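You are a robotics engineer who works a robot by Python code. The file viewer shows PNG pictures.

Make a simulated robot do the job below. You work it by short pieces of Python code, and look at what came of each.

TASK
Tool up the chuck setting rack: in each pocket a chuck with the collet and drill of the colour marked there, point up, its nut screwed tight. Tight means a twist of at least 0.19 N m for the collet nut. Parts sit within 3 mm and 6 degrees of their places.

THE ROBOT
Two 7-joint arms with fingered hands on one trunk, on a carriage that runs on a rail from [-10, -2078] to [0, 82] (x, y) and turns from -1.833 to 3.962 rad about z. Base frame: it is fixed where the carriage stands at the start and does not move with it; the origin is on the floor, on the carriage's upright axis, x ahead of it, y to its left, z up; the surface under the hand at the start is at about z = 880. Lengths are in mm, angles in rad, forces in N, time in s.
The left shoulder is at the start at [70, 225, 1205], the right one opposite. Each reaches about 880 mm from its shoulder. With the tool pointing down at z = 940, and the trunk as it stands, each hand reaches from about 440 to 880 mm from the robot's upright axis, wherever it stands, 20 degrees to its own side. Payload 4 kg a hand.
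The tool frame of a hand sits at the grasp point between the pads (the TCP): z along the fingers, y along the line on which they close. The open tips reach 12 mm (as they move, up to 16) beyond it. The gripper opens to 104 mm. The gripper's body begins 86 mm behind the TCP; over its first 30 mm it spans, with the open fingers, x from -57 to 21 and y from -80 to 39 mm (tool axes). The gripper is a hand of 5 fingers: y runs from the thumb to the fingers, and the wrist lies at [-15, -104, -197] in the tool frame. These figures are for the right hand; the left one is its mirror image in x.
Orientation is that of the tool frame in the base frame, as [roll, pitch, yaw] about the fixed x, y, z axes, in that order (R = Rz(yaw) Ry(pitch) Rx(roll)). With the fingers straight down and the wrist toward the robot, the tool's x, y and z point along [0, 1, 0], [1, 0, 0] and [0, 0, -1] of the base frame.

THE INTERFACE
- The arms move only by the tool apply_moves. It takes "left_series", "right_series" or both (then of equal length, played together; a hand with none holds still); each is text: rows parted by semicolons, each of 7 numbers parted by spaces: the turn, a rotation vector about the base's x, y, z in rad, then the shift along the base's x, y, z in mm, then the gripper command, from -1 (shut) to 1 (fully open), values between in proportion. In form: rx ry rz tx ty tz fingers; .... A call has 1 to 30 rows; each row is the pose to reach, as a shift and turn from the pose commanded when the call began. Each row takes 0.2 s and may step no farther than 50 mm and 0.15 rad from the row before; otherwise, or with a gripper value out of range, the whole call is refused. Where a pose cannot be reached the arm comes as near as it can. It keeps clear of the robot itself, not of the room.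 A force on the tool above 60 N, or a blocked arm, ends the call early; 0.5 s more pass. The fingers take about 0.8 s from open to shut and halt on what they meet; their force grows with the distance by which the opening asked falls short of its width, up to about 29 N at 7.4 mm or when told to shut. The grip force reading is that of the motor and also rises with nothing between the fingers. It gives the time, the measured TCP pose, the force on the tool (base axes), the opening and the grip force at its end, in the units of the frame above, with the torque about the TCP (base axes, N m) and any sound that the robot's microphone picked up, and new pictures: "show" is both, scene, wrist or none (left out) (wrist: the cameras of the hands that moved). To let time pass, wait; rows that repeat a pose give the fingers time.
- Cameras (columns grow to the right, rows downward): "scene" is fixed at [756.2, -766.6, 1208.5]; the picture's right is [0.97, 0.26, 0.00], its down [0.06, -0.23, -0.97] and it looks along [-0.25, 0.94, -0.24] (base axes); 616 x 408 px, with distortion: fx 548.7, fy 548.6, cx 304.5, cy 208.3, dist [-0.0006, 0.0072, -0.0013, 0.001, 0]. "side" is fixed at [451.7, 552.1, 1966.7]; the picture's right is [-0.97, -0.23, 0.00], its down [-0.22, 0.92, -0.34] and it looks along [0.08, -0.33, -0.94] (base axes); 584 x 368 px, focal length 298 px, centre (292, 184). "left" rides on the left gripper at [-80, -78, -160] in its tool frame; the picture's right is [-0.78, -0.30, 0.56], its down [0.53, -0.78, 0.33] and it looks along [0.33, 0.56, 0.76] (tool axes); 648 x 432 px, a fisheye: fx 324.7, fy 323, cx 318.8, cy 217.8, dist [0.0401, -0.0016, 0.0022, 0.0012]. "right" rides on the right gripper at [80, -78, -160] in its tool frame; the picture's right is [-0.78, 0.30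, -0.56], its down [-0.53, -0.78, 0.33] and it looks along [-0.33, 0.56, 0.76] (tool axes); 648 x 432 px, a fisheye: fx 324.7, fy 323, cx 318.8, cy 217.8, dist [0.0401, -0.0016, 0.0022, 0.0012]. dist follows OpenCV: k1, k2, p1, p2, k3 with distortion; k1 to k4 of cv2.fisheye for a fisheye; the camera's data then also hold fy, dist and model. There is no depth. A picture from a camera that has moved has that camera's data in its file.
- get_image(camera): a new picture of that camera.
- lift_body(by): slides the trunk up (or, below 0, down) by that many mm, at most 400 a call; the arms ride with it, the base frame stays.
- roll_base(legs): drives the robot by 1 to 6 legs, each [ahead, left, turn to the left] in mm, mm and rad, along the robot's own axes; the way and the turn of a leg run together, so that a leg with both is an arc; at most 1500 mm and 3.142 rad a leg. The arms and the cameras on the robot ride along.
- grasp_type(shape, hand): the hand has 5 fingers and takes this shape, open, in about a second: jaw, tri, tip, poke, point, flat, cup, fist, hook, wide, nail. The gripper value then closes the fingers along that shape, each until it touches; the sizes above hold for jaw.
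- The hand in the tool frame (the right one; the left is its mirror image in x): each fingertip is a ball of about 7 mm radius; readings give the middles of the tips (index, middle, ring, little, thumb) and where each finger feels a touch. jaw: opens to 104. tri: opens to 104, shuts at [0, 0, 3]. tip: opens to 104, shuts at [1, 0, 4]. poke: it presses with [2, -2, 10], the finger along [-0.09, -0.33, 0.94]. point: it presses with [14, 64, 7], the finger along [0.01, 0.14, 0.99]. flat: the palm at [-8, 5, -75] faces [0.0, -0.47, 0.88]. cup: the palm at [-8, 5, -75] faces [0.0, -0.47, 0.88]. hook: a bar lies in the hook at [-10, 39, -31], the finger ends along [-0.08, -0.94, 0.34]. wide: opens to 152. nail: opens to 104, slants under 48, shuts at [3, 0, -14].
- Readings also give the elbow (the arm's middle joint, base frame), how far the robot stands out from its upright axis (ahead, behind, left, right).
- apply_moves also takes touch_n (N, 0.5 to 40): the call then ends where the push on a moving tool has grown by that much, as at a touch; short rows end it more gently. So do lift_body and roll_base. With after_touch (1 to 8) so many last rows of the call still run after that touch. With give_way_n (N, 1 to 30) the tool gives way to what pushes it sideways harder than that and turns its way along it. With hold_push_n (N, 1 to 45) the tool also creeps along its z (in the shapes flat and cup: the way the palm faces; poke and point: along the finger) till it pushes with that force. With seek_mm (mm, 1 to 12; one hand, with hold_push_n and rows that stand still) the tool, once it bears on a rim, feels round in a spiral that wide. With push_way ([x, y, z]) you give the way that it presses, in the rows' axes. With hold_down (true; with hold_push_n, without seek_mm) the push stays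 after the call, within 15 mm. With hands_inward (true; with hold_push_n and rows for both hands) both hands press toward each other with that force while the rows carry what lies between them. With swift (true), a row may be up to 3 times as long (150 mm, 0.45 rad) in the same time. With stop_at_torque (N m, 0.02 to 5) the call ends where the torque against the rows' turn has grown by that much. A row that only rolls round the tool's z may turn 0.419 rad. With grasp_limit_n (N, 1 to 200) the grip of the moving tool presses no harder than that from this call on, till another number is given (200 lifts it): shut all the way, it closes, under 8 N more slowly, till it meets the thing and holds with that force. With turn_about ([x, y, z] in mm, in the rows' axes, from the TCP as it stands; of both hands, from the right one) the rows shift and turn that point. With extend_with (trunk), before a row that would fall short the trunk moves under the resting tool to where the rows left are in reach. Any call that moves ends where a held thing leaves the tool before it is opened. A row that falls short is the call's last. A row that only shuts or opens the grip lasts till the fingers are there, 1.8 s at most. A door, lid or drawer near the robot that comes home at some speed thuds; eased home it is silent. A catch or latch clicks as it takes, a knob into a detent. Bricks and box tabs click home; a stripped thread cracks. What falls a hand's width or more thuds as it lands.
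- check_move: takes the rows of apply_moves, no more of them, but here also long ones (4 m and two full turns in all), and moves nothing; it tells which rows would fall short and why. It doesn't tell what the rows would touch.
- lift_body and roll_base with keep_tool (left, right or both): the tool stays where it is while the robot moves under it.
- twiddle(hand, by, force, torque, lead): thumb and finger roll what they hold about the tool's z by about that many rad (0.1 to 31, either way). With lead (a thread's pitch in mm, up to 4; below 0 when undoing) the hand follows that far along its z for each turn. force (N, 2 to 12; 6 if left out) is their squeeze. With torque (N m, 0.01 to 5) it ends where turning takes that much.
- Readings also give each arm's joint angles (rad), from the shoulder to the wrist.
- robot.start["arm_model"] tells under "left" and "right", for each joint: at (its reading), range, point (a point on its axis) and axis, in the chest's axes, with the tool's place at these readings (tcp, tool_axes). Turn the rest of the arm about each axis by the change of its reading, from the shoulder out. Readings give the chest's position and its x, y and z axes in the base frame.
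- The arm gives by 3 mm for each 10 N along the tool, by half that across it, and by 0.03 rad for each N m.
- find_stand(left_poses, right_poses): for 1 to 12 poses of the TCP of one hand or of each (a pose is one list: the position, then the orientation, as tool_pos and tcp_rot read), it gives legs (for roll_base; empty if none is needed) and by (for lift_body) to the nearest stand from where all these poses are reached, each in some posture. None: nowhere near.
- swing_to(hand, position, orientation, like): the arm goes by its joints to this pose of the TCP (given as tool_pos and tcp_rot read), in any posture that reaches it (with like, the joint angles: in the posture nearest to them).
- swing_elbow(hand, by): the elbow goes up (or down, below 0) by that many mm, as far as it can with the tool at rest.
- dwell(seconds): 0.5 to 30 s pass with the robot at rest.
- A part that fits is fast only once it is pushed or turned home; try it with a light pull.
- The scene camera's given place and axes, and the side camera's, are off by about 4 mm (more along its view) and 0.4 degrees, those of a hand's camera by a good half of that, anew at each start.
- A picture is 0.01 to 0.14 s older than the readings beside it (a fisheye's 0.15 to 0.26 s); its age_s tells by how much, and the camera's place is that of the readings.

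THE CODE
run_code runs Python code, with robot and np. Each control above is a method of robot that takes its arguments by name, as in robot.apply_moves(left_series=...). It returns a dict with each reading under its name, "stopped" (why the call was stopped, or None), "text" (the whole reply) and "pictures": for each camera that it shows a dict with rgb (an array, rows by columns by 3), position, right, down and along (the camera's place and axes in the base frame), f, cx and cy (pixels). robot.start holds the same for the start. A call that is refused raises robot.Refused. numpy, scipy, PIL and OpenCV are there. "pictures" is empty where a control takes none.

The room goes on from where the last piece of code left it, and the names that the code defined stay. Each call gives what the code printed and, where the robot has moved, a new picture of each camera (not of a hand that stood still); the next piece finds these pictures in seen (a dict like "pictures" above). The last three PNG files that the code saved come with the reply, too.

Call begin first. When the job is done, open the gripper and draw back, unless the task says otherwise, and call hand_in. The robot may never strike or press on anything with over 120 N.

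Request:
begin()

```text
The code runs in /workdir/runs/start0.
t: 0.0
left_tool_pos: [474.8, 256.6, 1143.2]
left_tcp_rot: [-3.141, 0.001, 1.571]
left_ft_force: [0.8, -0.1, -0.5]
left_torque: [0.03, -0.02, 0.02]
left_grip_width: 103.8
left_grasp_force: 0.0
left_shape: jaw
left_fingertips: [[-6.2, 57.6, 3.3], [11.3, 58.9, 4.2], [28.6, 60.5, 0.0], [43.1, 57.3, -19.3], [0.2, -59.6, 1.6]]
left_joint angles: [1.159, 0.956, -0.562, 2.21, 1.155, -1.904, 0.888]
left_elbow: [263.4, 494.3, 1139.3]
right_tool_pos: [615.3, -110.2, 1114.4]
right_tcp_rot: [3.14, -0.001, 1.57]
right_ft_force: [0.1, -0.3, 0.1]
right_torque: [-0.01, -0.01, 0.02]
right_grip_width: 103.5
right_grasp_force: 0.0
right_shape: jaw
right_fingertips: [[6.7, 58.3, 2.6], [-11.5, 58.9, 4.2], [-27.1, 58.9, -0.3], [-42.5, 56.7, -18.7], [-0.1, -59.0, 1.5]]
right_joint angles: [1.649, 0.59, -1.358, 1.707, -2.047, 1.518, -2.063]
right_elbow: [357.2, -397.7, 1232.3]
trunk travel left (down, up): [-700.0, 240.0]
robot x, y, heading: [-1.0, 0.4, -0.003]
stands out: [691.0, 228.0, 577.0, 2299.0]
chest position: [0.8, -0.9, 1204.1]
chest axes: [[1.0, 0.0, 0.0], [0.0, 1.0, 0.0], [0.0, 0.0, 1.0]]
at 0 s; pictures: scene, right, left, side
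```

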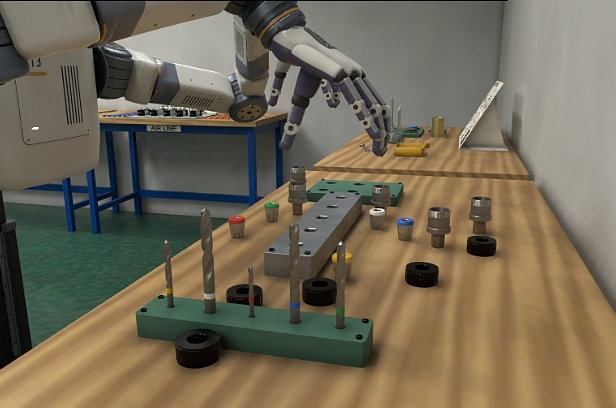

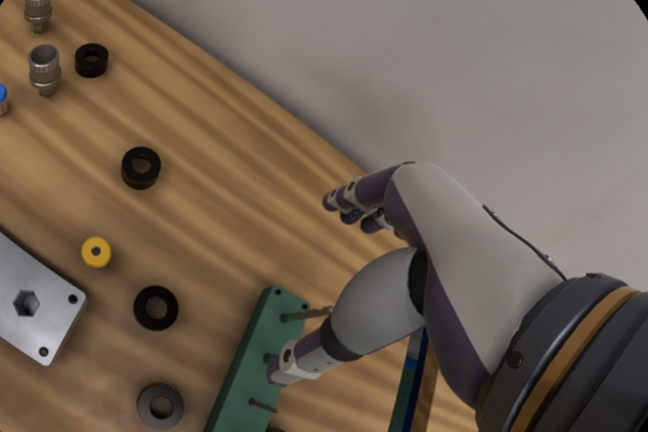

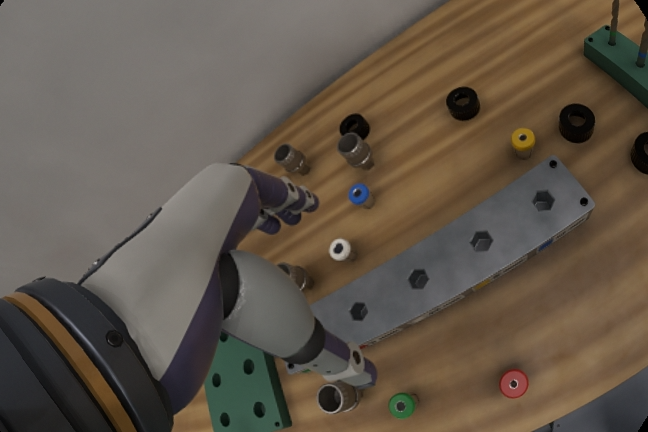

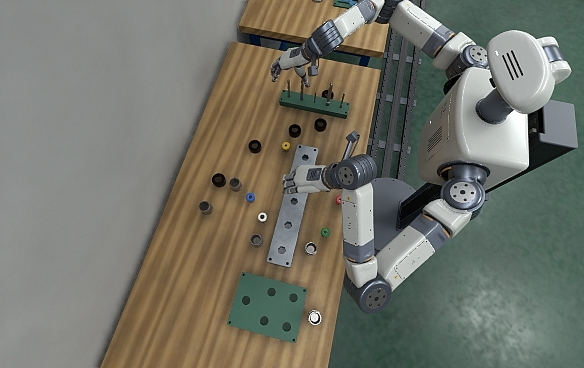

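```python
import numpy as np, cv2, os, time
from PIL import Image
print(robot.start.keys())
for k,v in robot.start['pictures'].items():
    print(k,{a:(b if a!='rgb' else b.shape) for a,b in v.items()})
print(robot.start['arm_model'])
print(robot.start['text'])
print([m for m in dir(robot) if not m.startswith('_')])
def zoom(p,box,name,s=4):
    im=Image.fromarray(p['rgb']).crop(box)
    im=im.resize((int(im.width*s),int(im.height*s)),Image.BICUBIC); im.save(name)
P=robot.start['pictures']
zoom(P['scene'],(120,140,520,390),'a.png',3.5)
zoom(P['side'],(180,60,400,350),'b.png',4)
zoom(P['left'],(200,60,648,432),'c.png',3)
```

```text
dict_keys(['stopped', 'text', 't', 'left_tool_pos', 'left_tcp_rot', 'left_ft_force', 'left_torque', 'left_grip_width', 'left_grasp_force', 'left_shape', 'left_fingertips', 'left_joint angles', 'left_elbow', 'right_tool_pos', 'right_tcp_rot', 'right_ft_force', 'right_torque', 'right_grip_width', 'right_grasp_force', 'right_shape', 'right_fingertips', 'right_joint angles', 'right_elbow', 'trunk travel left (down, up)', 'robot x, y, heading', 'stands out', 'chest position', 'chest axes', 'pictures', 'arm_model'])
scene {'position': array([ 756.2, -766.6, 1208.5]), 'right': array([0.9655, 0.2602, 0.    ]), 'down': array([ 0.0621, -0.2303, -0.9711]), 'along': array([-0.2527,  0.9377, -0.2386]), 'f': 548.7, 'cx': 304.5, 'cy': 208.3, 'fy': 548.6, 'dist': array([-0.0006,  0.0072, -0.0013,  0.001 ,  0.    ]), 'model': 'radial', 'age_s': 0.052, 'rgb': (408, 616, 3)}
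right {'position': array([ 538.5,  -29.8, 1273. ]), 'right': array([ 0.2951, -0.776 ,  0.5575]), 'down': array([-0.7764, -0.5348, -0.3334]), 'along': array([ 0.5569, -0.3344, -0.7603]), 'f': 324.7, 'cx': 318.8, 'cy': 217.8, 'fy': 323.0, 'dist': array([ 0.0401, -0.0016,  0.0022,  0.0012]), 'model': 'fisheye', 'age_s': 0.224, 'rgb': (432, 648, 3)}
left {'position': array([ 396.4,  177.3, 1301.9]), 'right': array([-0.2949, -0.7763, -0.5571]), 'down': array([-0.7769,  0.5342, -0.3332]), 'along': array([ 0.5563,  0.3346, -0.7607]), 'f': 324.7, 'cx': 318.8, 'cy': 217.8, 'fy': 323.0, 'dist': array([ 0.0401, -0.0016,  0.0022,  0.0012]), 'model': 'fisheye', 'age_s': 0.221, 'rgb': (432, 648, 3)}
side {'position': array([ 451.7,  552.1, 1966.7]), 'right': array([-0.9728, -0.2315,  0.    ]), 'down': array([-0.2178,  0.9152, -0.339 ]), 'along': array([ 0.0785, -0.3298, -0.9408]), 'f': 297.7, 'cx': 292.0, 'cy': 184.0, 'age_s': 0.035, 'rgb': (368, 584, 3)}
{'left': {'at': [1.15803, 0.95731, -0.56165, 2.20959, 1.15488, -1.90433, 0.88925], 'range': [[-1.15192, 2.96706], [-0.40143, 2.56563], [-2.56563, 2.56563], [0.03491, 2.51327], [-2.86234, 2.86234], [-2.00713, 2.00713], [-3.00197, 3.00197]], 'point': [[70.0, 155.0, 0.0], [70.0, 225.0, 0.0], [123.8, 308.4, -23.6], [264.0, 496.9, -66.5], [309.8, 431.2, 0.4], [370.4, 271.6, 135.3], [403.5, 271.5, 91.4]], 'axis': [[0.0, -1.0, 0.0], [0.4011, 0.0, 0.916], [-0.5274, -0.8176, 0.2309], [0.4203, -0.4873, -0.7655], [-0.2784, 0.7337, -0.6199], [-0.6202, -0.6301, -0.4673], [-0.6018, 0.0001, 0.7986]], 'slides': [False, False, False, False, False, False, False], 'tcp': [474.8, 256.5, -61.9], 'tool_axes': [[0.0, 1.0, -0.0001], [1.0, 0.0, 0.0], [0.0, -0.0001, -1.0]]}, 'right': {'at': [1.64864, 0.5894, -1.35822, 1.70658, -2.04779, 1.51791, -2.06246], 'range':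 [[-1.15192, 2.96706], [-0.40143, 2.56563], [-2.56563, 2.56563], [0.03491, 2.51327], [-2.86234, 2.86234], [-2.00713, 2.00713], [-3.00197, 3.00197]], 'point': [[70.0, -155.0, 0.0], [70.0, -225.0, 0.0], [154.5, -281.7, 6.6], [362.2, -397.8, 27.0], [421.9, -316.4, 53.7], [510.8, -124.9, 106.3], [543.9, -124.9, 62.4]], 'axis': [[0.0, -1.0, 0.0], [0.0778, 0.0, -0.997], [0.8287, -0.5559, 0.0647], [-0.193, -0.1754, 0.9654], [0.4084, 0.8803, 0.2416], [-0.704, 0.4722, -0.5305], [0.6018, 0.0, -0.7986]], 'slides': [False, False, False, False, False, False, False], 'tcp': [615.2, -109.9, -90.9], 'tool_axes': [[0.0001, 1.0, 0.0], [1.0, -0.0001, 0.0], [0.0, 0.0, -1.0]]}}
t: 0.0
left_tool_pos: [474.8, 256.6, 1143.2]
left_tcp_rot: [-3.141, 0.001, 1.571]
left_ft_force: [0.8, -0.1, -0.5]
left_torque: [0.03, -0.02, 0.02]
left_grip_width: 103.8
left_grasp_force: 0.0
left_shape: jaw
left_fingertips: [[-6.2, 57.6, 3.3], [11.3, 58.9, 4.2], [28.6, 60.5, 0.0], [43.1, 57.3, -19.3], [0.2, -59.6, 1.6]]
left_joint angles: [1.159, 0.956, -0.562, 2.21, 1.155, -1.904, 0.888]
left_elbow: [263.4, 494.3, 1139.3]
right_tool_pos: [615.3, -110.2, 1114.4]
right_tcp_rot: [3.14, -0.001, 1.57]
right_ft_force: [0.1, -0.3, 0.1]
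right_torque: [-0.01, -0.01, 0.02]
right_grip_width: 103.5
right_grasp_force: 0.0
right_shape: jaw
right_fingertips: [[6.7, 58.3, 2.6], [-11.5, 58.9, 4.2], [-27.1, 58.9, -0.3], [-42.5, 56.7, -18.7], [-0.1, -59.0, 1.5]]
right_joint angles: [1.649, 0.59, -1.358, 1.707, -2.047, 1.518, -2.063]
right_elbow: [357.2, -397.7, 1232.3]
trunk travel left (down, up): [-700.0, 240.0]
robot x, y, heading: [-1.0, 0.4, -0.003]
stands out: [691.0, 228.0, 577.0, 2299.0]
chest position: [0.8, -0.9, 1204.1]
chest axes: [[1.0, 0.0, 0.0], [0.0, 1.0, 0.0], [0.0, 0.0, 1.0]]
['Refused', 'start']
at 0 s; pictures: a.png, b.png, c.png
```

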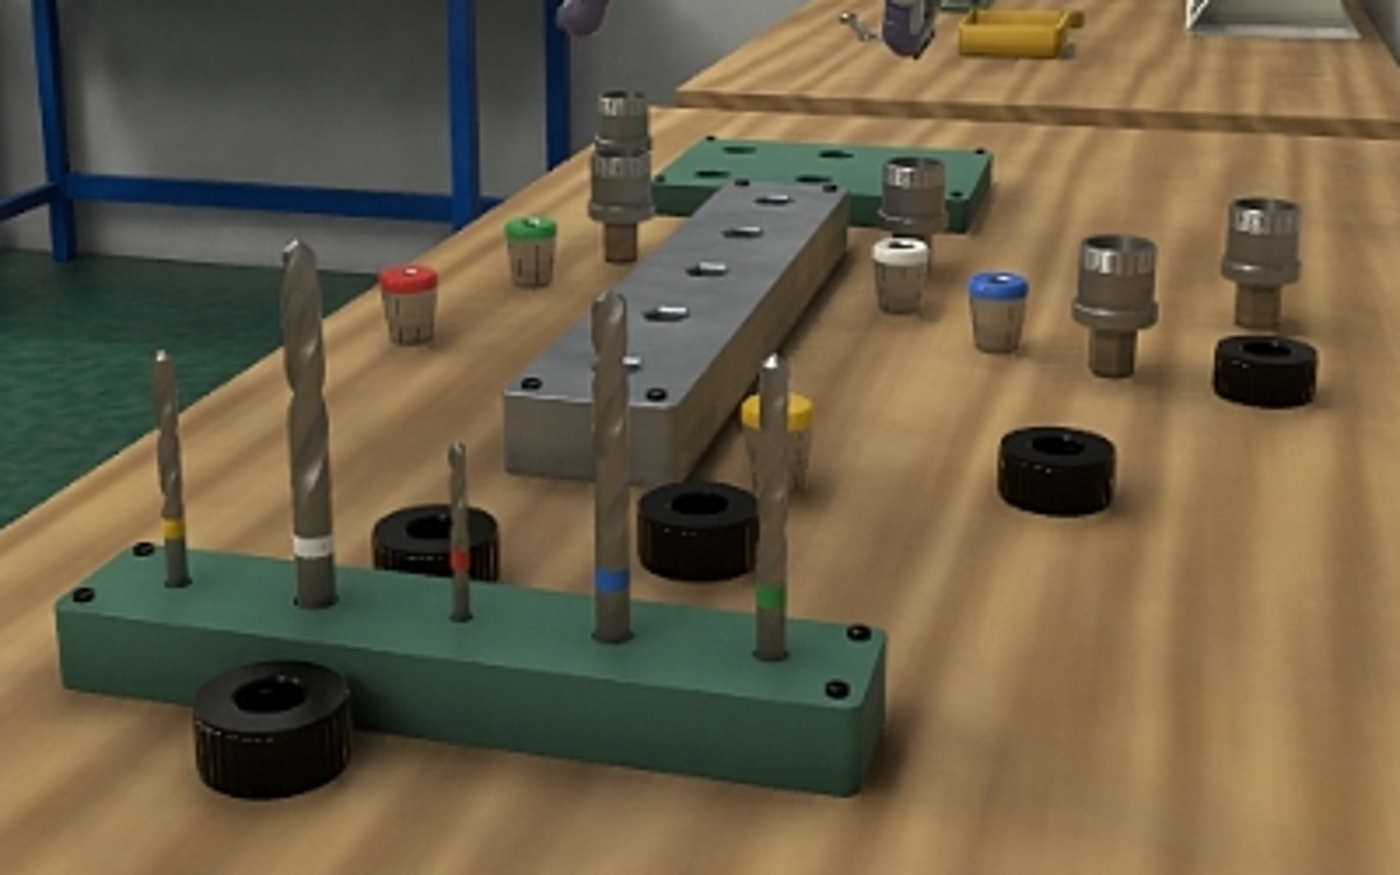

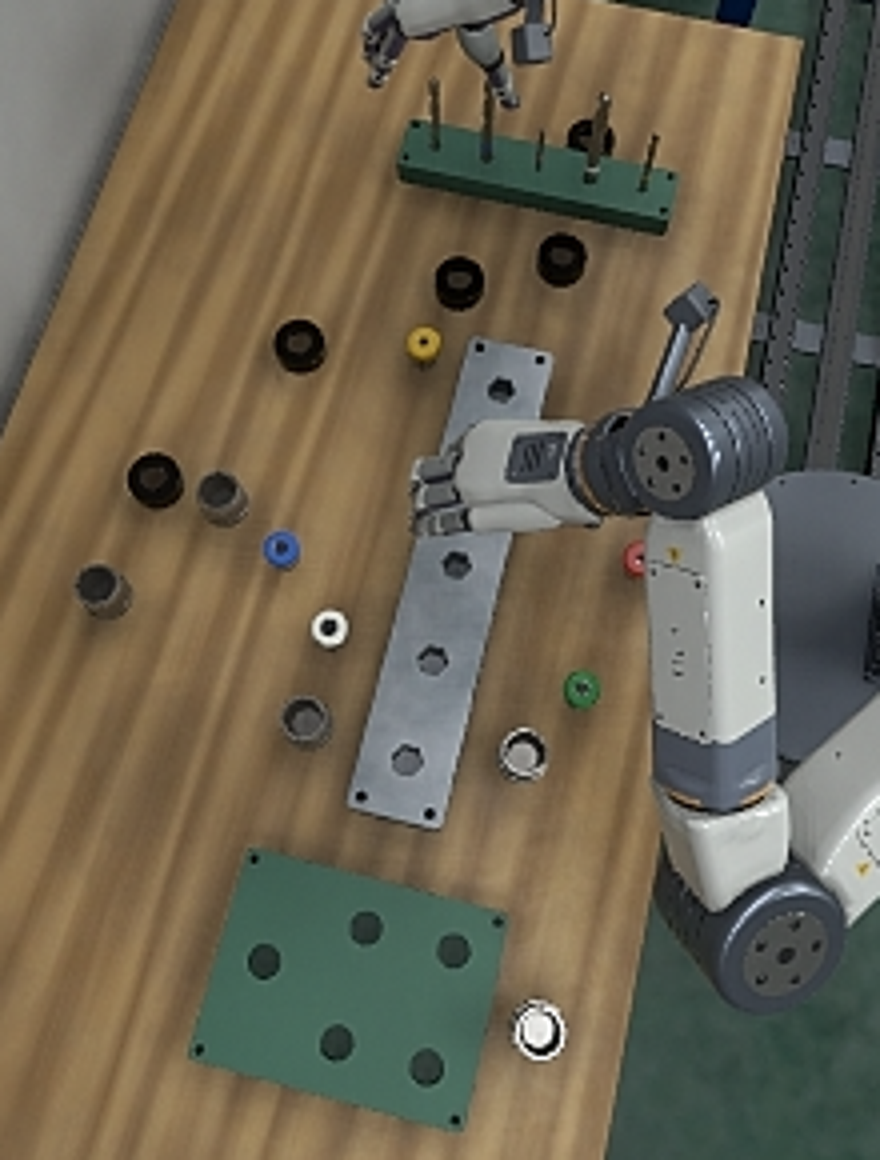

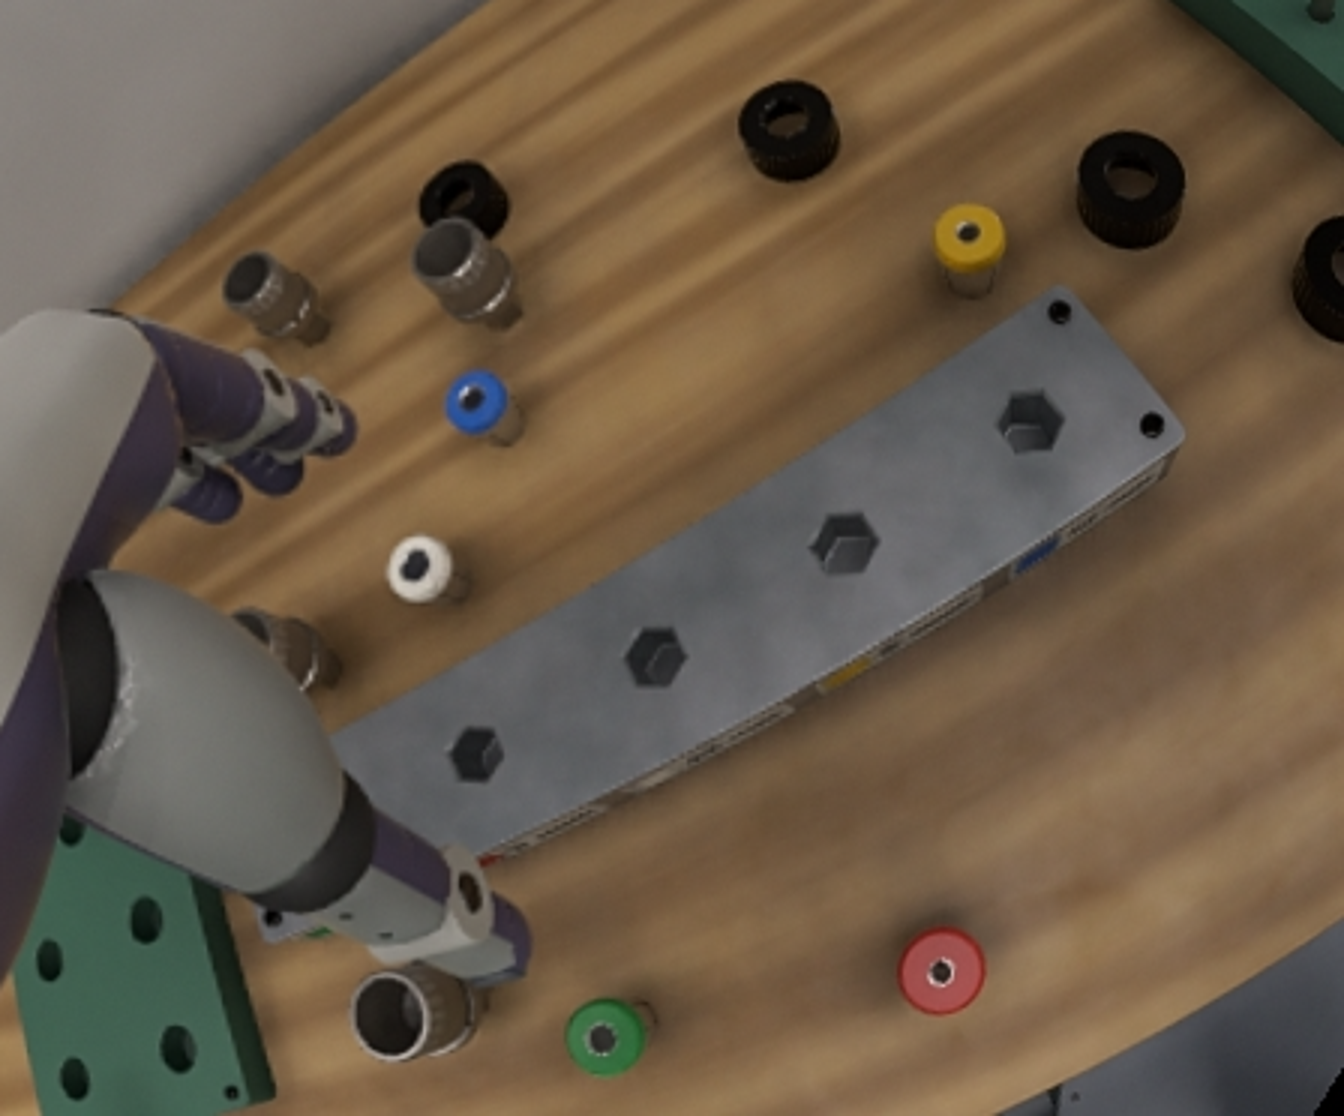

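```python
from scipy.spatial.transform import Rotation as Rot
from scipy.optimize import least_squares
np.set_printoptions(precision=2,suppress=True,linewidth=160)
def camR(p): return np.array([p['right'],p['down'],p['along']],float)
def Kof(p): return np.array([[p['f'],0,p['cx']],[0,p.get('fy',p['f']),p['cy']],[0,0,1.]])
def proj(p,X):
    X=np.atleast_2d(np.array(X,float)); Y=(X-p['position'])@camR(p).T
    fx,fy=p['f'],p.get('fy',p['f'])
    if p.get('model')=='fisheye':
        r=np.hypot(Y[:,0],Y[:,1]); th=np.arctan2(r,Y[:,2]); k=p['dist']
        td=th*(1+k[0]*th**2+k[1]*th**4+k[2]*th**6+k[3]*th**8)
        s=td/np.maximum(r,1e-9)
        return np.c_[fx*Y[:,0]*s+p['cx'],fy*Y[:,1]*s+p['cy']]
    d=p.get('dist',np.zeros(5))
    return cv2.projectPoints(Y.reshape(-1,1,3),np.zeros(3),np.zeros(3),Kof(p),np.array(d,float))[0].reshape(-1,2)
def ray(p,uv):
    uv=np.atleast_2d(np.array(uv,float))
    if p.get('model')=='fisheye':
        x=(uv[:,0]-p['cx'])/p['f']; y=(uv[:,1]-p['cy'])/p['fy']; td=np.hypot(x,y); th=td.copy(); k=p['dist']
        for i in range(20): th=td/(1+k[0]*th**2+k[1]*th**4+k[2]*th**6+k[3]*th**8)
        s=np.sin(th)/np.maximum(td,1e-9); d=np.c_[x*s,y*s,np.cos(th)]
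    else:
        n=cv2.undistortPoints(uv.reshape(-1,1,2),Kof(p),np.array(p.get('dist',np.zeros(5)),float)).reshape(-1,2)
        d=np.c_[n,np.ones(len(n))]
    d=d@camR(p); return d/np.linalg.norm(d,axis=1,keepdims=True)
def onz(p,uv,z):
    d=ray(p,uv); return np.squeeze(p['position']+d*((z-p['position'][2])/d[:,2])[:,None])
def tri(obs):
    A=np.zeros((3,3)); b=np.zeros(3)
    for p,uv in obs:
        d=ray(p,uv)[0]; M=np.eye(3)-np.outer(d,d); A+=M; b+=M@p['position']
    X=np.linalg.solve(A,b)
    return X,[float(np.round(np.linalg.norm(proj(p,X)[0]-uv),1)) for p,uv in obs]
sc=lambda x,y:(120+x/3.5-.5,140+y/3.5-.5)
sd=lambda x,y:(180+x/4-.5,60+y/4-.5)
lf=lambda x,y:(200+x/3-.5,60+y/3-.5)
S,D,L=P['scene'],P['side'],P['left']
for n,o in {
 'red':[(S,sc(408,272)),(L,lf(941,971))],
 'green':[(S,sc(531,222)),(L,lf(602,1040)),(D,sd(581,689))],
 'white':[(S,sc(900,244)),(L,lf(416,567)),(D,sd(329,628))],
 'blue':[(S,sc(998,277)),(L,lf(472,399)),(D,sd(282,548))],
 'yellow':[(S,sc(777,400)),(L,lf(968,232)),(D,sd(424,342))],
 'p1':[(S,sc(617,362)),(L,lf(1031,421)),(D,sd(501,390))],
 'p2':[(S,sc(666,314)),(L,lf(844,543))],
 'p3':[(S,sc(706,270)),(L,lf(656,657)),(D,sd(456,565))],
 'p4':[(S,sc(742,232)),(L,lf(476,754)),(D,sd(432,661))],
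 'p5':[(S,sc(773,200)),(D,sd(407,760))],
 'chA':[(S,sc(1117,243)),(L,lf(445,248)),(D,sd(219,491))],
 'chB':[(S,sc(1264,204)),(L,lf(250,279)),(D,sd(98,583))],
 'chC':[(S,sc(913,163)),(D,sd(305,719))],
 'chD':[(S,sc(621,153)),(L,lf(391,1015)),(D,sd(524,753))],
 'chE':[(S,sc(623,95)),(D,sd(540,1030))],
 'n1':[(S,sc(1265,346)),(L,lf(458,194)),(D,sd(153,477))],
 'n2':[(S,sc(1057,444)),(L,lf(787,116)),(D,sd(298,343))],
 'n3':[(S,sc(700,501)),(L,lf(1132,175)),(D,sd(459,279))],
 'n4':[(S,sc(436,526)),(D,sd(562,256))],
 'n5':[(S,sc(271,690)),(D,sd(591,137))],
 'dy_tip':[(S,sc(161,352)),(D,sd(654,136))],
 'dw_tip':[(S,sc(295,241)),(D,sd(604,94))],
 'dr_tip':[(S,sc(457,443)),(D,sd(541,131))],
 'db_tip':[(S,sc(610,291)),(D,sd(488,72))],
 'dg_tip':[(S,sc(772,355)),(D,sd(433,78))],
 'dy':[(S,sc(177,583)),(D,sd(644,188))],
 'dw':[(S,sc(316,602)),(D,sd(591,178))],
 'dr':[(S,sc(461,618)),(D,sd(539,168))],
 'db':[(S,sc(613,636)),(D,sd(487,158))],
 'dg':[(S,sc(771,655)),(D,sd(435,148))],
 }.items(): print(n,*tri(o))
```

```text
red [356.15 203.61 934.71] [0.2, 0.4]
green [384.45 332.58 933.69] [1.1, 3.8, 1.0]
white [611.37 332.8  932.68] [2.2, 4.9, 0.8]
blue [673.27 272.16 932.61] [2.5, 4.5, 0.6]
yellow [597.51  41.85 931.87] [0.9, 3.4, 0.9]
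p1 [513.78  74.36 933.64] [0.5, 2.9, 0.7]
p2 [513.46 163.09 932.6 ] [1.2, 1.9]
p3 [514.99 250.02 933.19] [1.1, 3.8, 0.8]
p4 [515.75 339.14 933.14] [1.7, 4.5, 1.0]
p5 [518.21 430.26 936.64] [0.1, 0.0]
chA [736.7  242.12 962.67] [2.7, 4.4, 0.6]
chB [813.59 349.16 962.89] [3.6, 5.1, 0.8]
chC [608.28 421.04 967.59] [0.4, 0.2]
chD [422.24 401.52 964.13] [1.9, 5.5, 1.2]
chE [367.07 608.16 970.36] [0.2, 0.1]
n1 [813.86 228.81 915.47] [3.1, 4.6, 0.9]
n2 [720.05  61.55 914.04] [1.9, 3.6, 0.8]
n3 [582.85 -42.88 914.35] [0.7, 3.2, 1.0]
n4 [488.83 -96.49 915.12] [0.5, 0.1]
n5 [ 488.14 -243.91  915.88] [0.4, 0.1]
dy_tip [ 425.33 -188.76 1009.65] [1.3, 0.4]
dw_tip [ 479.52 -190.08 1053.53] [1.6, 0.5]
dr_tip [ 534.15 -186.84  985.76] [1.1, 0.3]
db_tip [ 591.23 -195.22 1045.72] [1.3, 0.4]
dg_tip [ 643.72 -190.88 1027.31] [1.4, 0.4]
dy [ 423.75 -189.18  922.93] [0.5, 0.2]
dw [ 478.76 -189.34  922.03] [0.2, 0.1]
dr [ 533.33 -188.78  922.24] [0.0, 0.0]
db [ 588.31 -188.42  922.12] [0.1, 0.0]
dg [ 643.41 -188.1   921.95] [0.5, 0.1]
at 0 s; pictures: none, as the robot has not moved
```

```python
import pickle
ST=dict(robot.start)
GRIP={'left':1.0,'right':1.0}
def upd(r):
    for k,v in r.items():
        if k not in('pictures','text'): ST[k]=v
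    return r
def pos(h): return np.array(ST[h+'_tool_pos'],float)
def ori(h): return Rot.from_euler('xyz',ST[h+'_tcp_rot'])
R0=Rot.from_matrix(np.array([[0,1,0],[1,0,0],[0,0,-1.]]).T)
def Rz(d): return Rot.from_euler('z',d,degrees=True)
def Ry(d): return Rot.from_euler('y',d,degrees=True)
def Rx(d): return Rot.from_euler('x',d,degrees=True)
def fmt(rows): return '; '.join(' '.join('%.5f'%x for x in r) for r in rows)
def chk(h,p,R):
    rv=(R*ori(h).inv()).as_rotvec(); d=np.array(p,float)-pos(h)
    r=robot.check_move(**{h+'_series':fmt([[*rv,*d,GRIP[h]]])})
    return r['text']
for n,p in {'A':(737,242,950),'B':(814,349,950),'D':(422,402,950),'E':(367,608,950),'red':(356,204,925),'green':(384,333,925),'yel':(598,42,925),'n1':(814,229,905),'p1':(514,74,1000),'p1h':(514,74,1150),'n5':(488,-244,905)}.items():
    print(n,chk('left',p,R0))
for n,p in {'n5':(488,-244,905),'n4':(489,-96,905),'n1':(814,229,905),'p5':(514,428,1000),'p3':(514,250,1000),'dy':(424,-189,990)}.items():
    print(n,chk('right',p,R0))
```

```text
A every row is in reach
left fingertips at the last pose, as now bent (base frame): [[795.0, 236.0, 947.0], [796.0, 253.0, 946.0], [797.0, 270.0, 950.0], [794.0, 285.0, 969.0], [678.0, 242.0, 948.0]]
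B every row is in reach
left fingertips at the last pose, as now bent (base frame): [[872.0, 343.0, 947.0], [873.0, 360.0, 946.0], [874.0, 377.0, 950.0], [871.0, 392.0, 969.0], [755.0, 349.0, 948.0]]
D every row is in reach
left fingertips at the last pose, as now bent (base frame): [[480.0, 396.0, 947.0], [481.0, 413.0, 946.0], [482.0, 430.0, 950.0], [479.0, 445.0, 969.0], [363.0, 402.0, 948.0]]
E every row is in reach
left fingertips at the last pose, as now bent (base frame): [[425.0, 602.0, 947.0], [426.0, 619.0, 946.0], [427.0, 636.0, 950.0], [424.0, 651.0, 969.0], [308.0, 608.0, 948.0]]
red left hand would fall short: row 1 (row 1: joint 4 at its end (1 is at the shoulder); short by 126.0 mm and 0.0 rad; the last pose is in reach with the trunk moved by 100.0 mm; with extend_with the robot looks for a place from which the rows are in reach)
left fingertips at the last pose, as now bent (base frame): [[414.0, 198.0, 922.0], [415.0, 215.0, 921.0], [416.0, 232.0, 925.0], [413.0, 247.0, 944.0], [297.0, 204.0, 923.0]]
green every row is in reach
left fingertips at the last pose, as now bent (base frame): [[442.0, 327.0, 922.0], [443.0, 344.0, 921.0], [444.0, 361.0, 925.0], [441.0, 376.0, 944.0], [325.0, 333.0, 923.0]]
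yel every row is in reach
left fingertips at the last pose, as now bent (base frame): [[656.0, 36.0, 922.0], [657.0, 53.0, 921.0], [658.0, 70.0, 925.0], [655.0, 85.0, 944.0], [539.0, 42.0, 923.0]]
n1 every row is in reach
left fingertips at the last pose, as now bent (base frame): [[872.0, 223.0, 902.0], [873.0, 240.0, 901.0], [874.0, 257.0, 905.0], [871.0, 272.0, 924.0], [755.0, 229.0, 903.0]]
p1 every row is in reach
left fingertips at the last pose, as now bent (base frame): [[572.0, 68.0, 997.0], [573.0, 85.0, 996.0], [574.0, 102.0, 1000.0], [571.0, 117.0, 1019.0], [455.0, 74.0, 998.0]]
p1h every row is in reach
left fingertips at the last pose, as now bent (base frame): [[572.0, 68.0, 1147.0], [573.0, 85.0, 1146.0], [574.0, 102.0, 1150.0], [571.0, 117.0, 1169.0], [455.0, 74.0, 1148.0]]
n5 every row is in reach
left fingertips at the last pose, as now bent (base frame): [[546.0, -250.0, 902.0], [547.0, -233.0, 901.0], [548.0, -216.0, 905.0], [545.0, -201.0, 924.0], [429.0, -244.0, 903.0]]
n5 every row is in reach
right fingertips at the last pose, as now bent (base frame): [[546.0, -238.0, 902.0], [547.0, -255.0, 901.0], [547.0, -272.0, 905.0], [545.0, -287.0, 924.0], [429.0, -244.0, 903.0]]
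n4 every row is in reach
right fingertips at the last pose, as now bent (base frame): [[547.0, -90.0, 902.0], [548.0, -107.0, 901.0], [548.0, -124.0, 905.0], [546.0, -139.0, 924.0], [430.0, -96.0, 903.0]]
n1 right hand would fall short: row 1 (row 1: joint 2 at its end (1 is at the shoulder); short by 150.0 mm and 0.0 rad; no clear posture reaches the last pose from here; with extend_with the robot looks for a place from which the rows are in reach)
right fingertips at the last pose, as now bent (base frame): [[872.0, 235.0, 902.0], [873.0, 218.0, 901.0], [873.0, 201.0, 905.0], [871.0, 186.0, 924.0], [755.0, 229.0, 903.0]]
p5 right hand would fall short: row 1 (row 1: the arm would meet the other arm; short by 229.0 mm and 0.0 rad; no clear posture reaches the last pose from here; with extend_with the robot looks for a place from which the rows are in reach)
right fingertips at the last pose, as now bent (base frame): [[572.0, 434.0, 997.0], [573.0, 417.0, 996.0], [573.0, 400.0, 1000.0], [571.0, 385.0, 1019.0], [455.0, 428.0, 998.0]]
p3 right hand would fall short: row 1 (row 1: the arm would meet the other arm; short by 42.0 mm and 0.0 rad; no clear posture reaches the last pose from here; it does with the tool turned by [0.262, 0.0, 0.0] rad about the base axes; with extend_with the robot looks for a place from which the rows are in reach)
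right fingertips at the last pose, as now bent (base frame): [[572.0, 256.0, 997.0], [573.0, 239.0, 996.0], [573.0, 222.0, 1000.0], [571.0, 207.0, 1019.0], [455.0, 250.0, 998.0]]
dy every row is in reach
right fingertips at the last pose, as now bent (base frame): [[482.0, -183.0, 987.0], [483.0, -200.0, 986.0], [483.0, -217.0, 990.0], [481.0, -232.0, 1009.0], [365.0, -189.0, 988.0]]
at 0 s; pictures: scene, side
```

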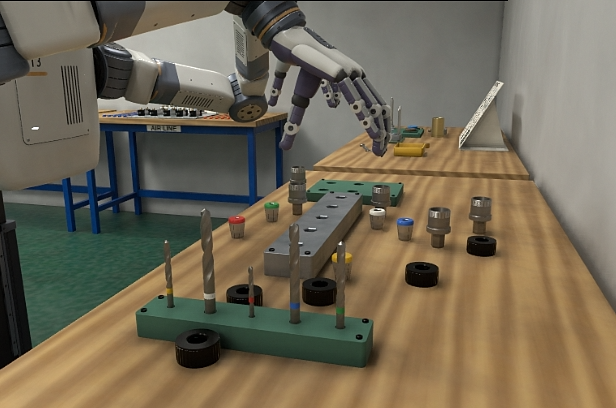

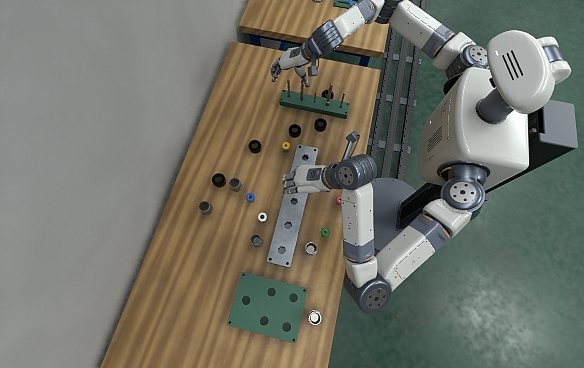

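```python
VIEWS=[]
def rows_to(h,p,R,g=None,step=40,astep=0.12,nmin=1):
    d=np.array(p,float)-pos(h); rv=(R*ori(h).inv()).as_rotvec()
    n=int(max(nmin,np.ceil(np.linalg.norm(d)/step),np.ceil(np.linalg.norm(rv)/astep)))
    g=GRIP[h] if g is None else g
    return [[*(rv*i/n),*(d*i/n),g] for i in range(1,n+1)]
def brief(h,r=None):
    s='t%.0f %s pos %s rot %s F %s T %s w %.1f gf %.1f'%(ST['t'],h,pos(h),(ori(h)*R0.inv()).as_euler('xyz',degrees=True),np.array(ST[h+'_ft_force']),np.array(ST[h+'_torque']),ST[h+'_grip_width'],ST[h+'_grasp_force'])
    if r is not None:
        if r.get('stopped'): s+=' STOPPED: '+str(r['stopped'])
        ex=[k for k in r if k not in robot.start]
        for k in ex: s+=' | %s: %s'%(k,r[k])
    print(s)
def am(h,rows,**kw):
    r=upd(robot.apply_moves(**{h+'_series':fmt(rows)},**kw)); GRIP[h]=rows[-1][6]; return r
def goto(h,p,R=None,g=None,step=40,astep=0.12,check=True,quiet=False,**kw):
    R=ori(h) if R is None else R
    rows=rows_to(h,p,R,g,step,astep)
    if len(rows)>30:
        n=len(rows); f=28/n
        goto(h,pos(h)+(np.array(p)-pos(h))*f,Rot.from_rotvec((R*ori(h).inv()).as_rotvec()*f)*ori(h),g,step,astep,check,quiet,**kw)
        return goto(h,p,R,g,step,astep,check,quiet,**kw)
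    if check:
        t=robot.check_move(**{h+'_series':fmt(rows)})['text']
        if 'every row is in reach' not in t: raise RuntimeError(t)
    r=am(h,rows,**kw)
    if not quiet or r['stopped']: brief(h,r)
    if r['stopped'] and 'touch_n' not in kw: raise RuntimeError('stopped: '+str(r['stopped']))
    return r
def snap(cam,keep=True):
    r=robot.get_image(camera=cam); upd(r)
    p=dict(r['pictures'][cam]); p['cam']=cam
    if cam in('left','right'):
        p['tp']=pos(cam); p['tR']=ori(cam); p['tips']=np.array(ST[cam+'_fingertips']); p['q']=ST[cam+'_joint angles']
    if keep: VIEWS.append(p); p['id']=len(VIEWS)-1
    return p
def save(p,name,s=2): zoom(p,(0,0,p['rgb'].shape[1],p['rgb'].shape[0]),name,s)
r=robot.get_image(camera='left'); print(r.keys()); print(r['text'])
snap('left');snap('right');snap('scene');snap('side')
for tgt,R in [((480,260,1060),Ry(-25)*R0),((500,260,1060),Ry(-40)*R0),((470,260,1040),Ry(-15)*R0)]:
    print(chk('left',tgt,R))
```

```text
dict_keys(['stopped', 'text', 'taken', 'pictures'])
taken
left hand would fall short: row 1 (row 1: joint 4 at its end (1 is at the shoulder); short by 8.0 mm and 0.052 rad; the last pose is in reach with the trunk moved by 50.0 mm; with extend_with the robot looks for a place from which the rows are in reach)
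left fingertips at the last pose, as now bent (base frame): [[534.0, 254.0, 1082.0], [535.0, 271.0, 1081.0], [534.0, 288.0, 1085.0], [524.0, 303.0, 1101.0], [427.0, 260.0, 1033.0]]
left hand would fall short: row 1 (row 1: joint 4 at its end (1 is at the shoulder); short by 26.0 mm and 0.209 rad; the last pose is in reach with the trunk moved by 50.0 mm; with extend_with the robot looks for a place from which the rows are in reach)
left fingertips at the last pose, as now bent (base frame): [[546.0, 254.0, 1095.0], [548.0, 271.0, 1095.0], [546.0, 288.0, 1098.0], [531.0, 303.0, 1111.0], [456.0, 260.0, 1020.0]]
every row is in reach
left fingertips at the last pose, as now bent (base frame): [[527.0, 254.0, 1052.0], [528.0, 271.0, 1051.0], [528.0, 288.0, 1055.0], [520.0, 303.0, 1073.0], [414.0, 260.0, 1023.0]]
at 0 s; pictures: scene, side
```

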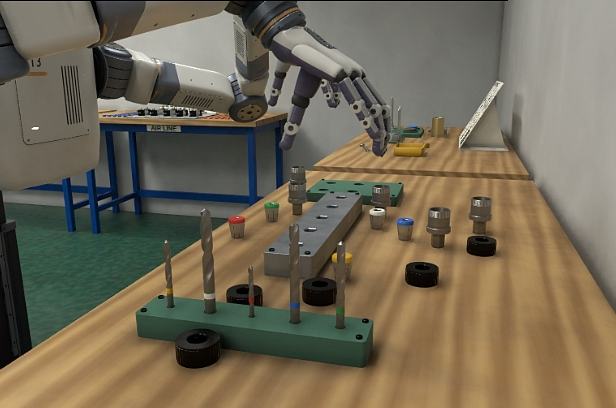

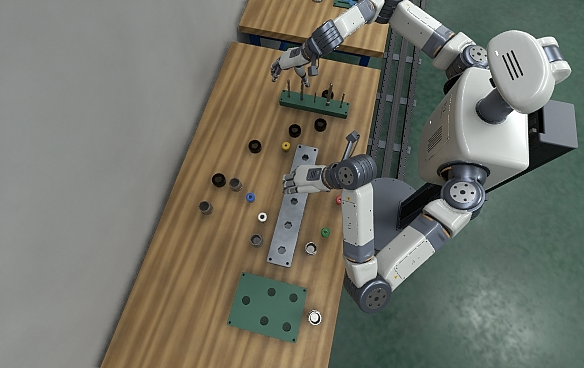

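```python
AM=robot.start['arm_model']
def fk(h,q,chest=None):
    m=AM[h]; chest=np.array(ST['chest position']) if chest is None else chest
    R=np.eye(3); t=np.zeros(3); pts=[]
    for i in range(7):
        a=np.array(m['axis'][i]); p=np.array(m['point'][i]); Ri=Rot.from_rotvec(a*(q[i]-m['at'][i])).as_matrix()
        pts.append(R@p+t)
        t=t+R@(p-Ri@p); R=R@Ri
    C=np.array(ST['chest axes']).T
    return chest+C@(R@np.array(m['tcp'])+t),Rot.from_matrix(C@R@np.array(m['tool_axes']).T),chest+np.array(pts)@C.T
def ik(h,p,R,q0=None,chest=None,w=3.0):
    m=AM[h]; rg=np.array(m['range']); q0=np.array(ST[h+'_joint angles'] if q0 is None else q0)
    q0=np.clip(q0,rg[:,0]+0.031,rg[:,1]-0.031)
    def f(q):
        a,b,_=fk(h,q,chest); return np.r_[a-p,300*(b*R.inv()).as_rotvec(),w*0.1*(q-q0)]
    s=least_squares(f,q0,bounds=(rg[:,0]+0.03,rg[:,1]-0.03))
    return s.x,float(np.linalg.norm(s.fun[:6]))
goto('left',(470,260,1040),Ry(-15)*R0)
p=snap('left'); save(p,'a.png',2.5)
print(ST['left_joint angles'],ST['chest position'],fk('left',ST['left_joint angles'])[0])
```

```text
t1 left pos [ 471.4  260.5 1039.6] rot [  0.18 -15.1    0.08] F [-0.1 -0.6  0.5] T [ 0.04  0.02 -0.03] w 103.8 gf 0.0 | left joints allow a turn about the tool's z of: [4.189, -0.698]
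[0.74, 1.248, -0.656, 2.48, 0.703, -1.388, 1.08] [-0.8, 0.2, 1201.5] [ 469.56  261.01 1040.  ]
at 1 s; pictures: scene, left, side, a.png
```

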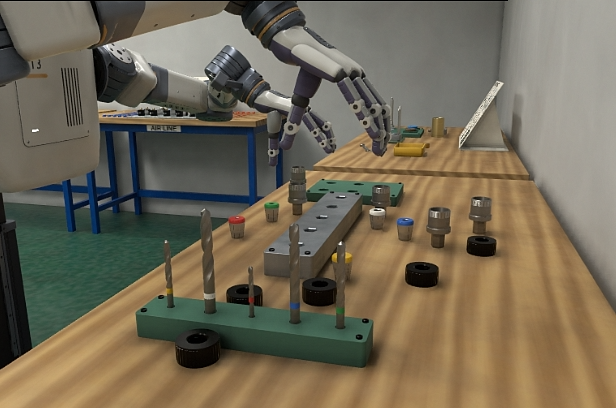

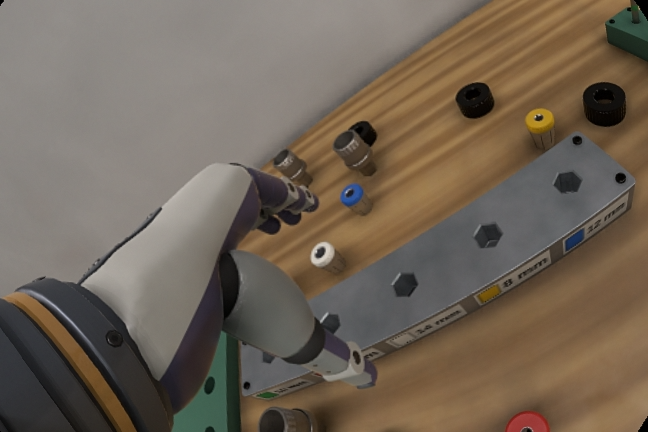

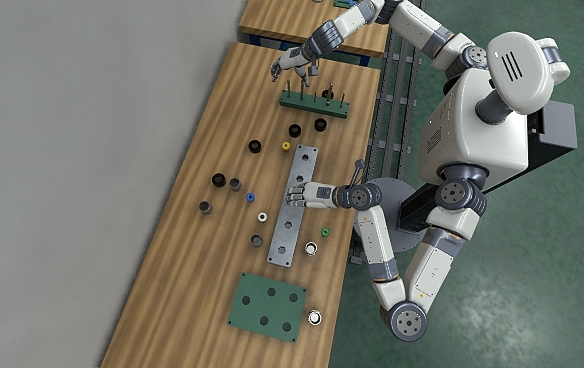

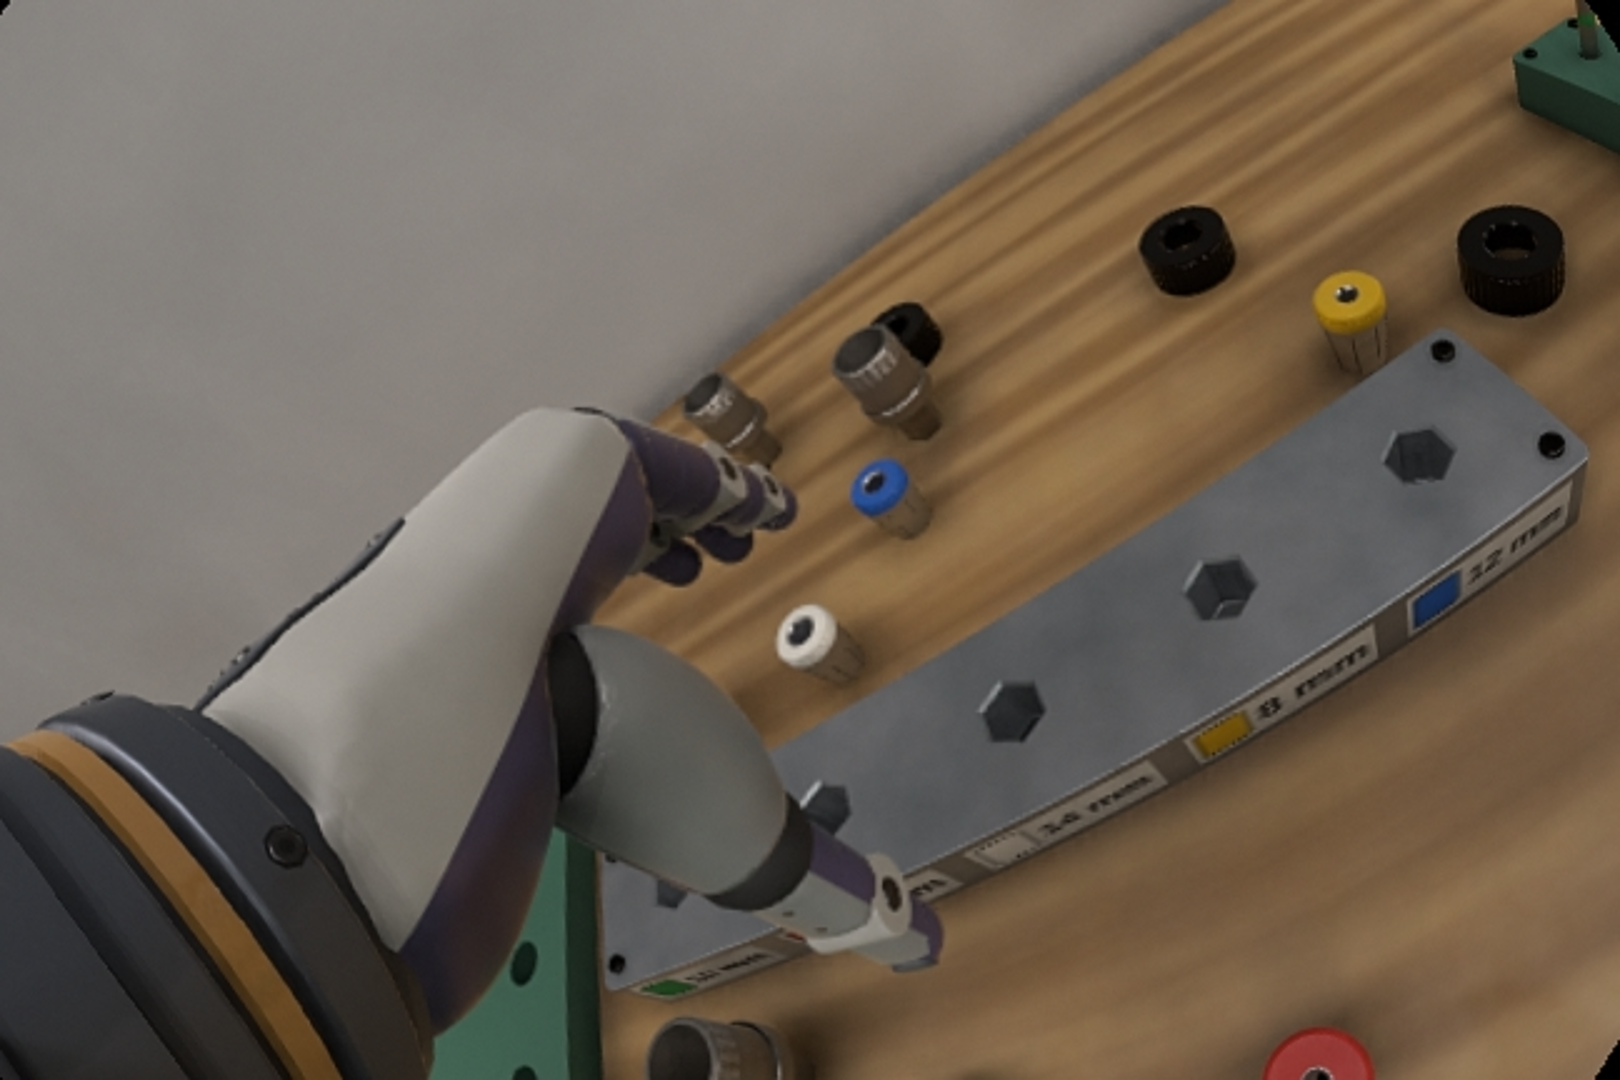

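```python
def view(h,p,R,quiet=True):
    goto(h,p,R,quiet=quiet); upd(robot.dwell(seconds=0.5)); v=snap(h); print(v['id'],end=' '); brief(h); return v
vs=[]
for p,R in [((520,-190,1115),R0),((500,-280,1115),R0),((620,-260,1115),Rz(30)*R0),((560,-200,1120),Rz(70)*R0),((520,-120,1120),Rz(40)*R0),((480,-330,1120),Rz(-20)*R0)]:
    try: vs.append(view('right',p,R))
    except RuntimeError as e: print(p,e)
def sheet(vs,name,cols=3,s=1):
    ims=[cv2.resize(v['rgb'] if isinstance(v,dict) else v,None,fx=s,fy=s,interpolation=cv2.INTER_CUBIC) for v in vs]
    H=max(i.shape[0] for i in ims); W=max(i.shape[1] for i in ims)
    rows=(len(ims)+cols-1)//cols; out=np.zeros((rows*H,cols*W,3),np.uint8)
    for k,i in enumerate(ims): out[k//cols*H:k//cols*H+i.shape[0],k%cols*W:k%cols*W+i.shape[1]]=i
    Image.fromarray(out).save(name)
sheet(vs,'a.png')
```

```text
5 t3 right pos [ 519.9 -189.7 1114.6] rot [ 0.06 -0.09 -0.05] F [ 0.4 -0.1 -0.2] T [ 0.01  0.01 -0.01] w 103.8 gf 0.1
6 t4 right pos [ 500.6 -280.  1114. ] rot [ 0.06 -0.09 -0.05] F [0.3 0.2 0.1] T [-0.01  0.    0.01] w 103.8 gf 0.0
7 t7 right pos [ 616.9 -262.  1115. ] rot [-0.06  0.21 29.46] F [ 0.3 -1.1 -0.4] T [-0.02 -0.01 -0.03] w 103.8 gf 0.1
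(560, -200, 1120) right hand would fall short: row 1, 2, 3, 4, 5, 6 (row 1: joint 7 at its end (1 is at the shoulder); short by 13.0 mm and 0.122 rad; another posture of the arm reaches the last pose; with extend_with the robot looks for a place from which the rows are in reach)
right fingertips at the last pose, as now bent (base frame): [[575.0, -142.0, 1118.0], [591.0, -147.0, 1117.0], [607.0, -153.0, 1121.0], [621.0, -160.0, 1140.0], [541.0, -254.0, 1119.0]]
8 t9 right pos [ 521.7 -119.2 1119.9] rot [-0.06  0.21 40.23] F [-0.1  0.3  0.6] T [ 0.06 -0.01  0.01] w 103.8 gf 0.0
9 t12 right pos [ 479.7 -326.8 1120.8] rot [  0.    -0.26 -19.98] F [0.3 0.2 0.8] T [-0.01  0.02  0.01] w 103.8 gf 0.1
at 12 s; pictures: scene, right, side, a.png
```

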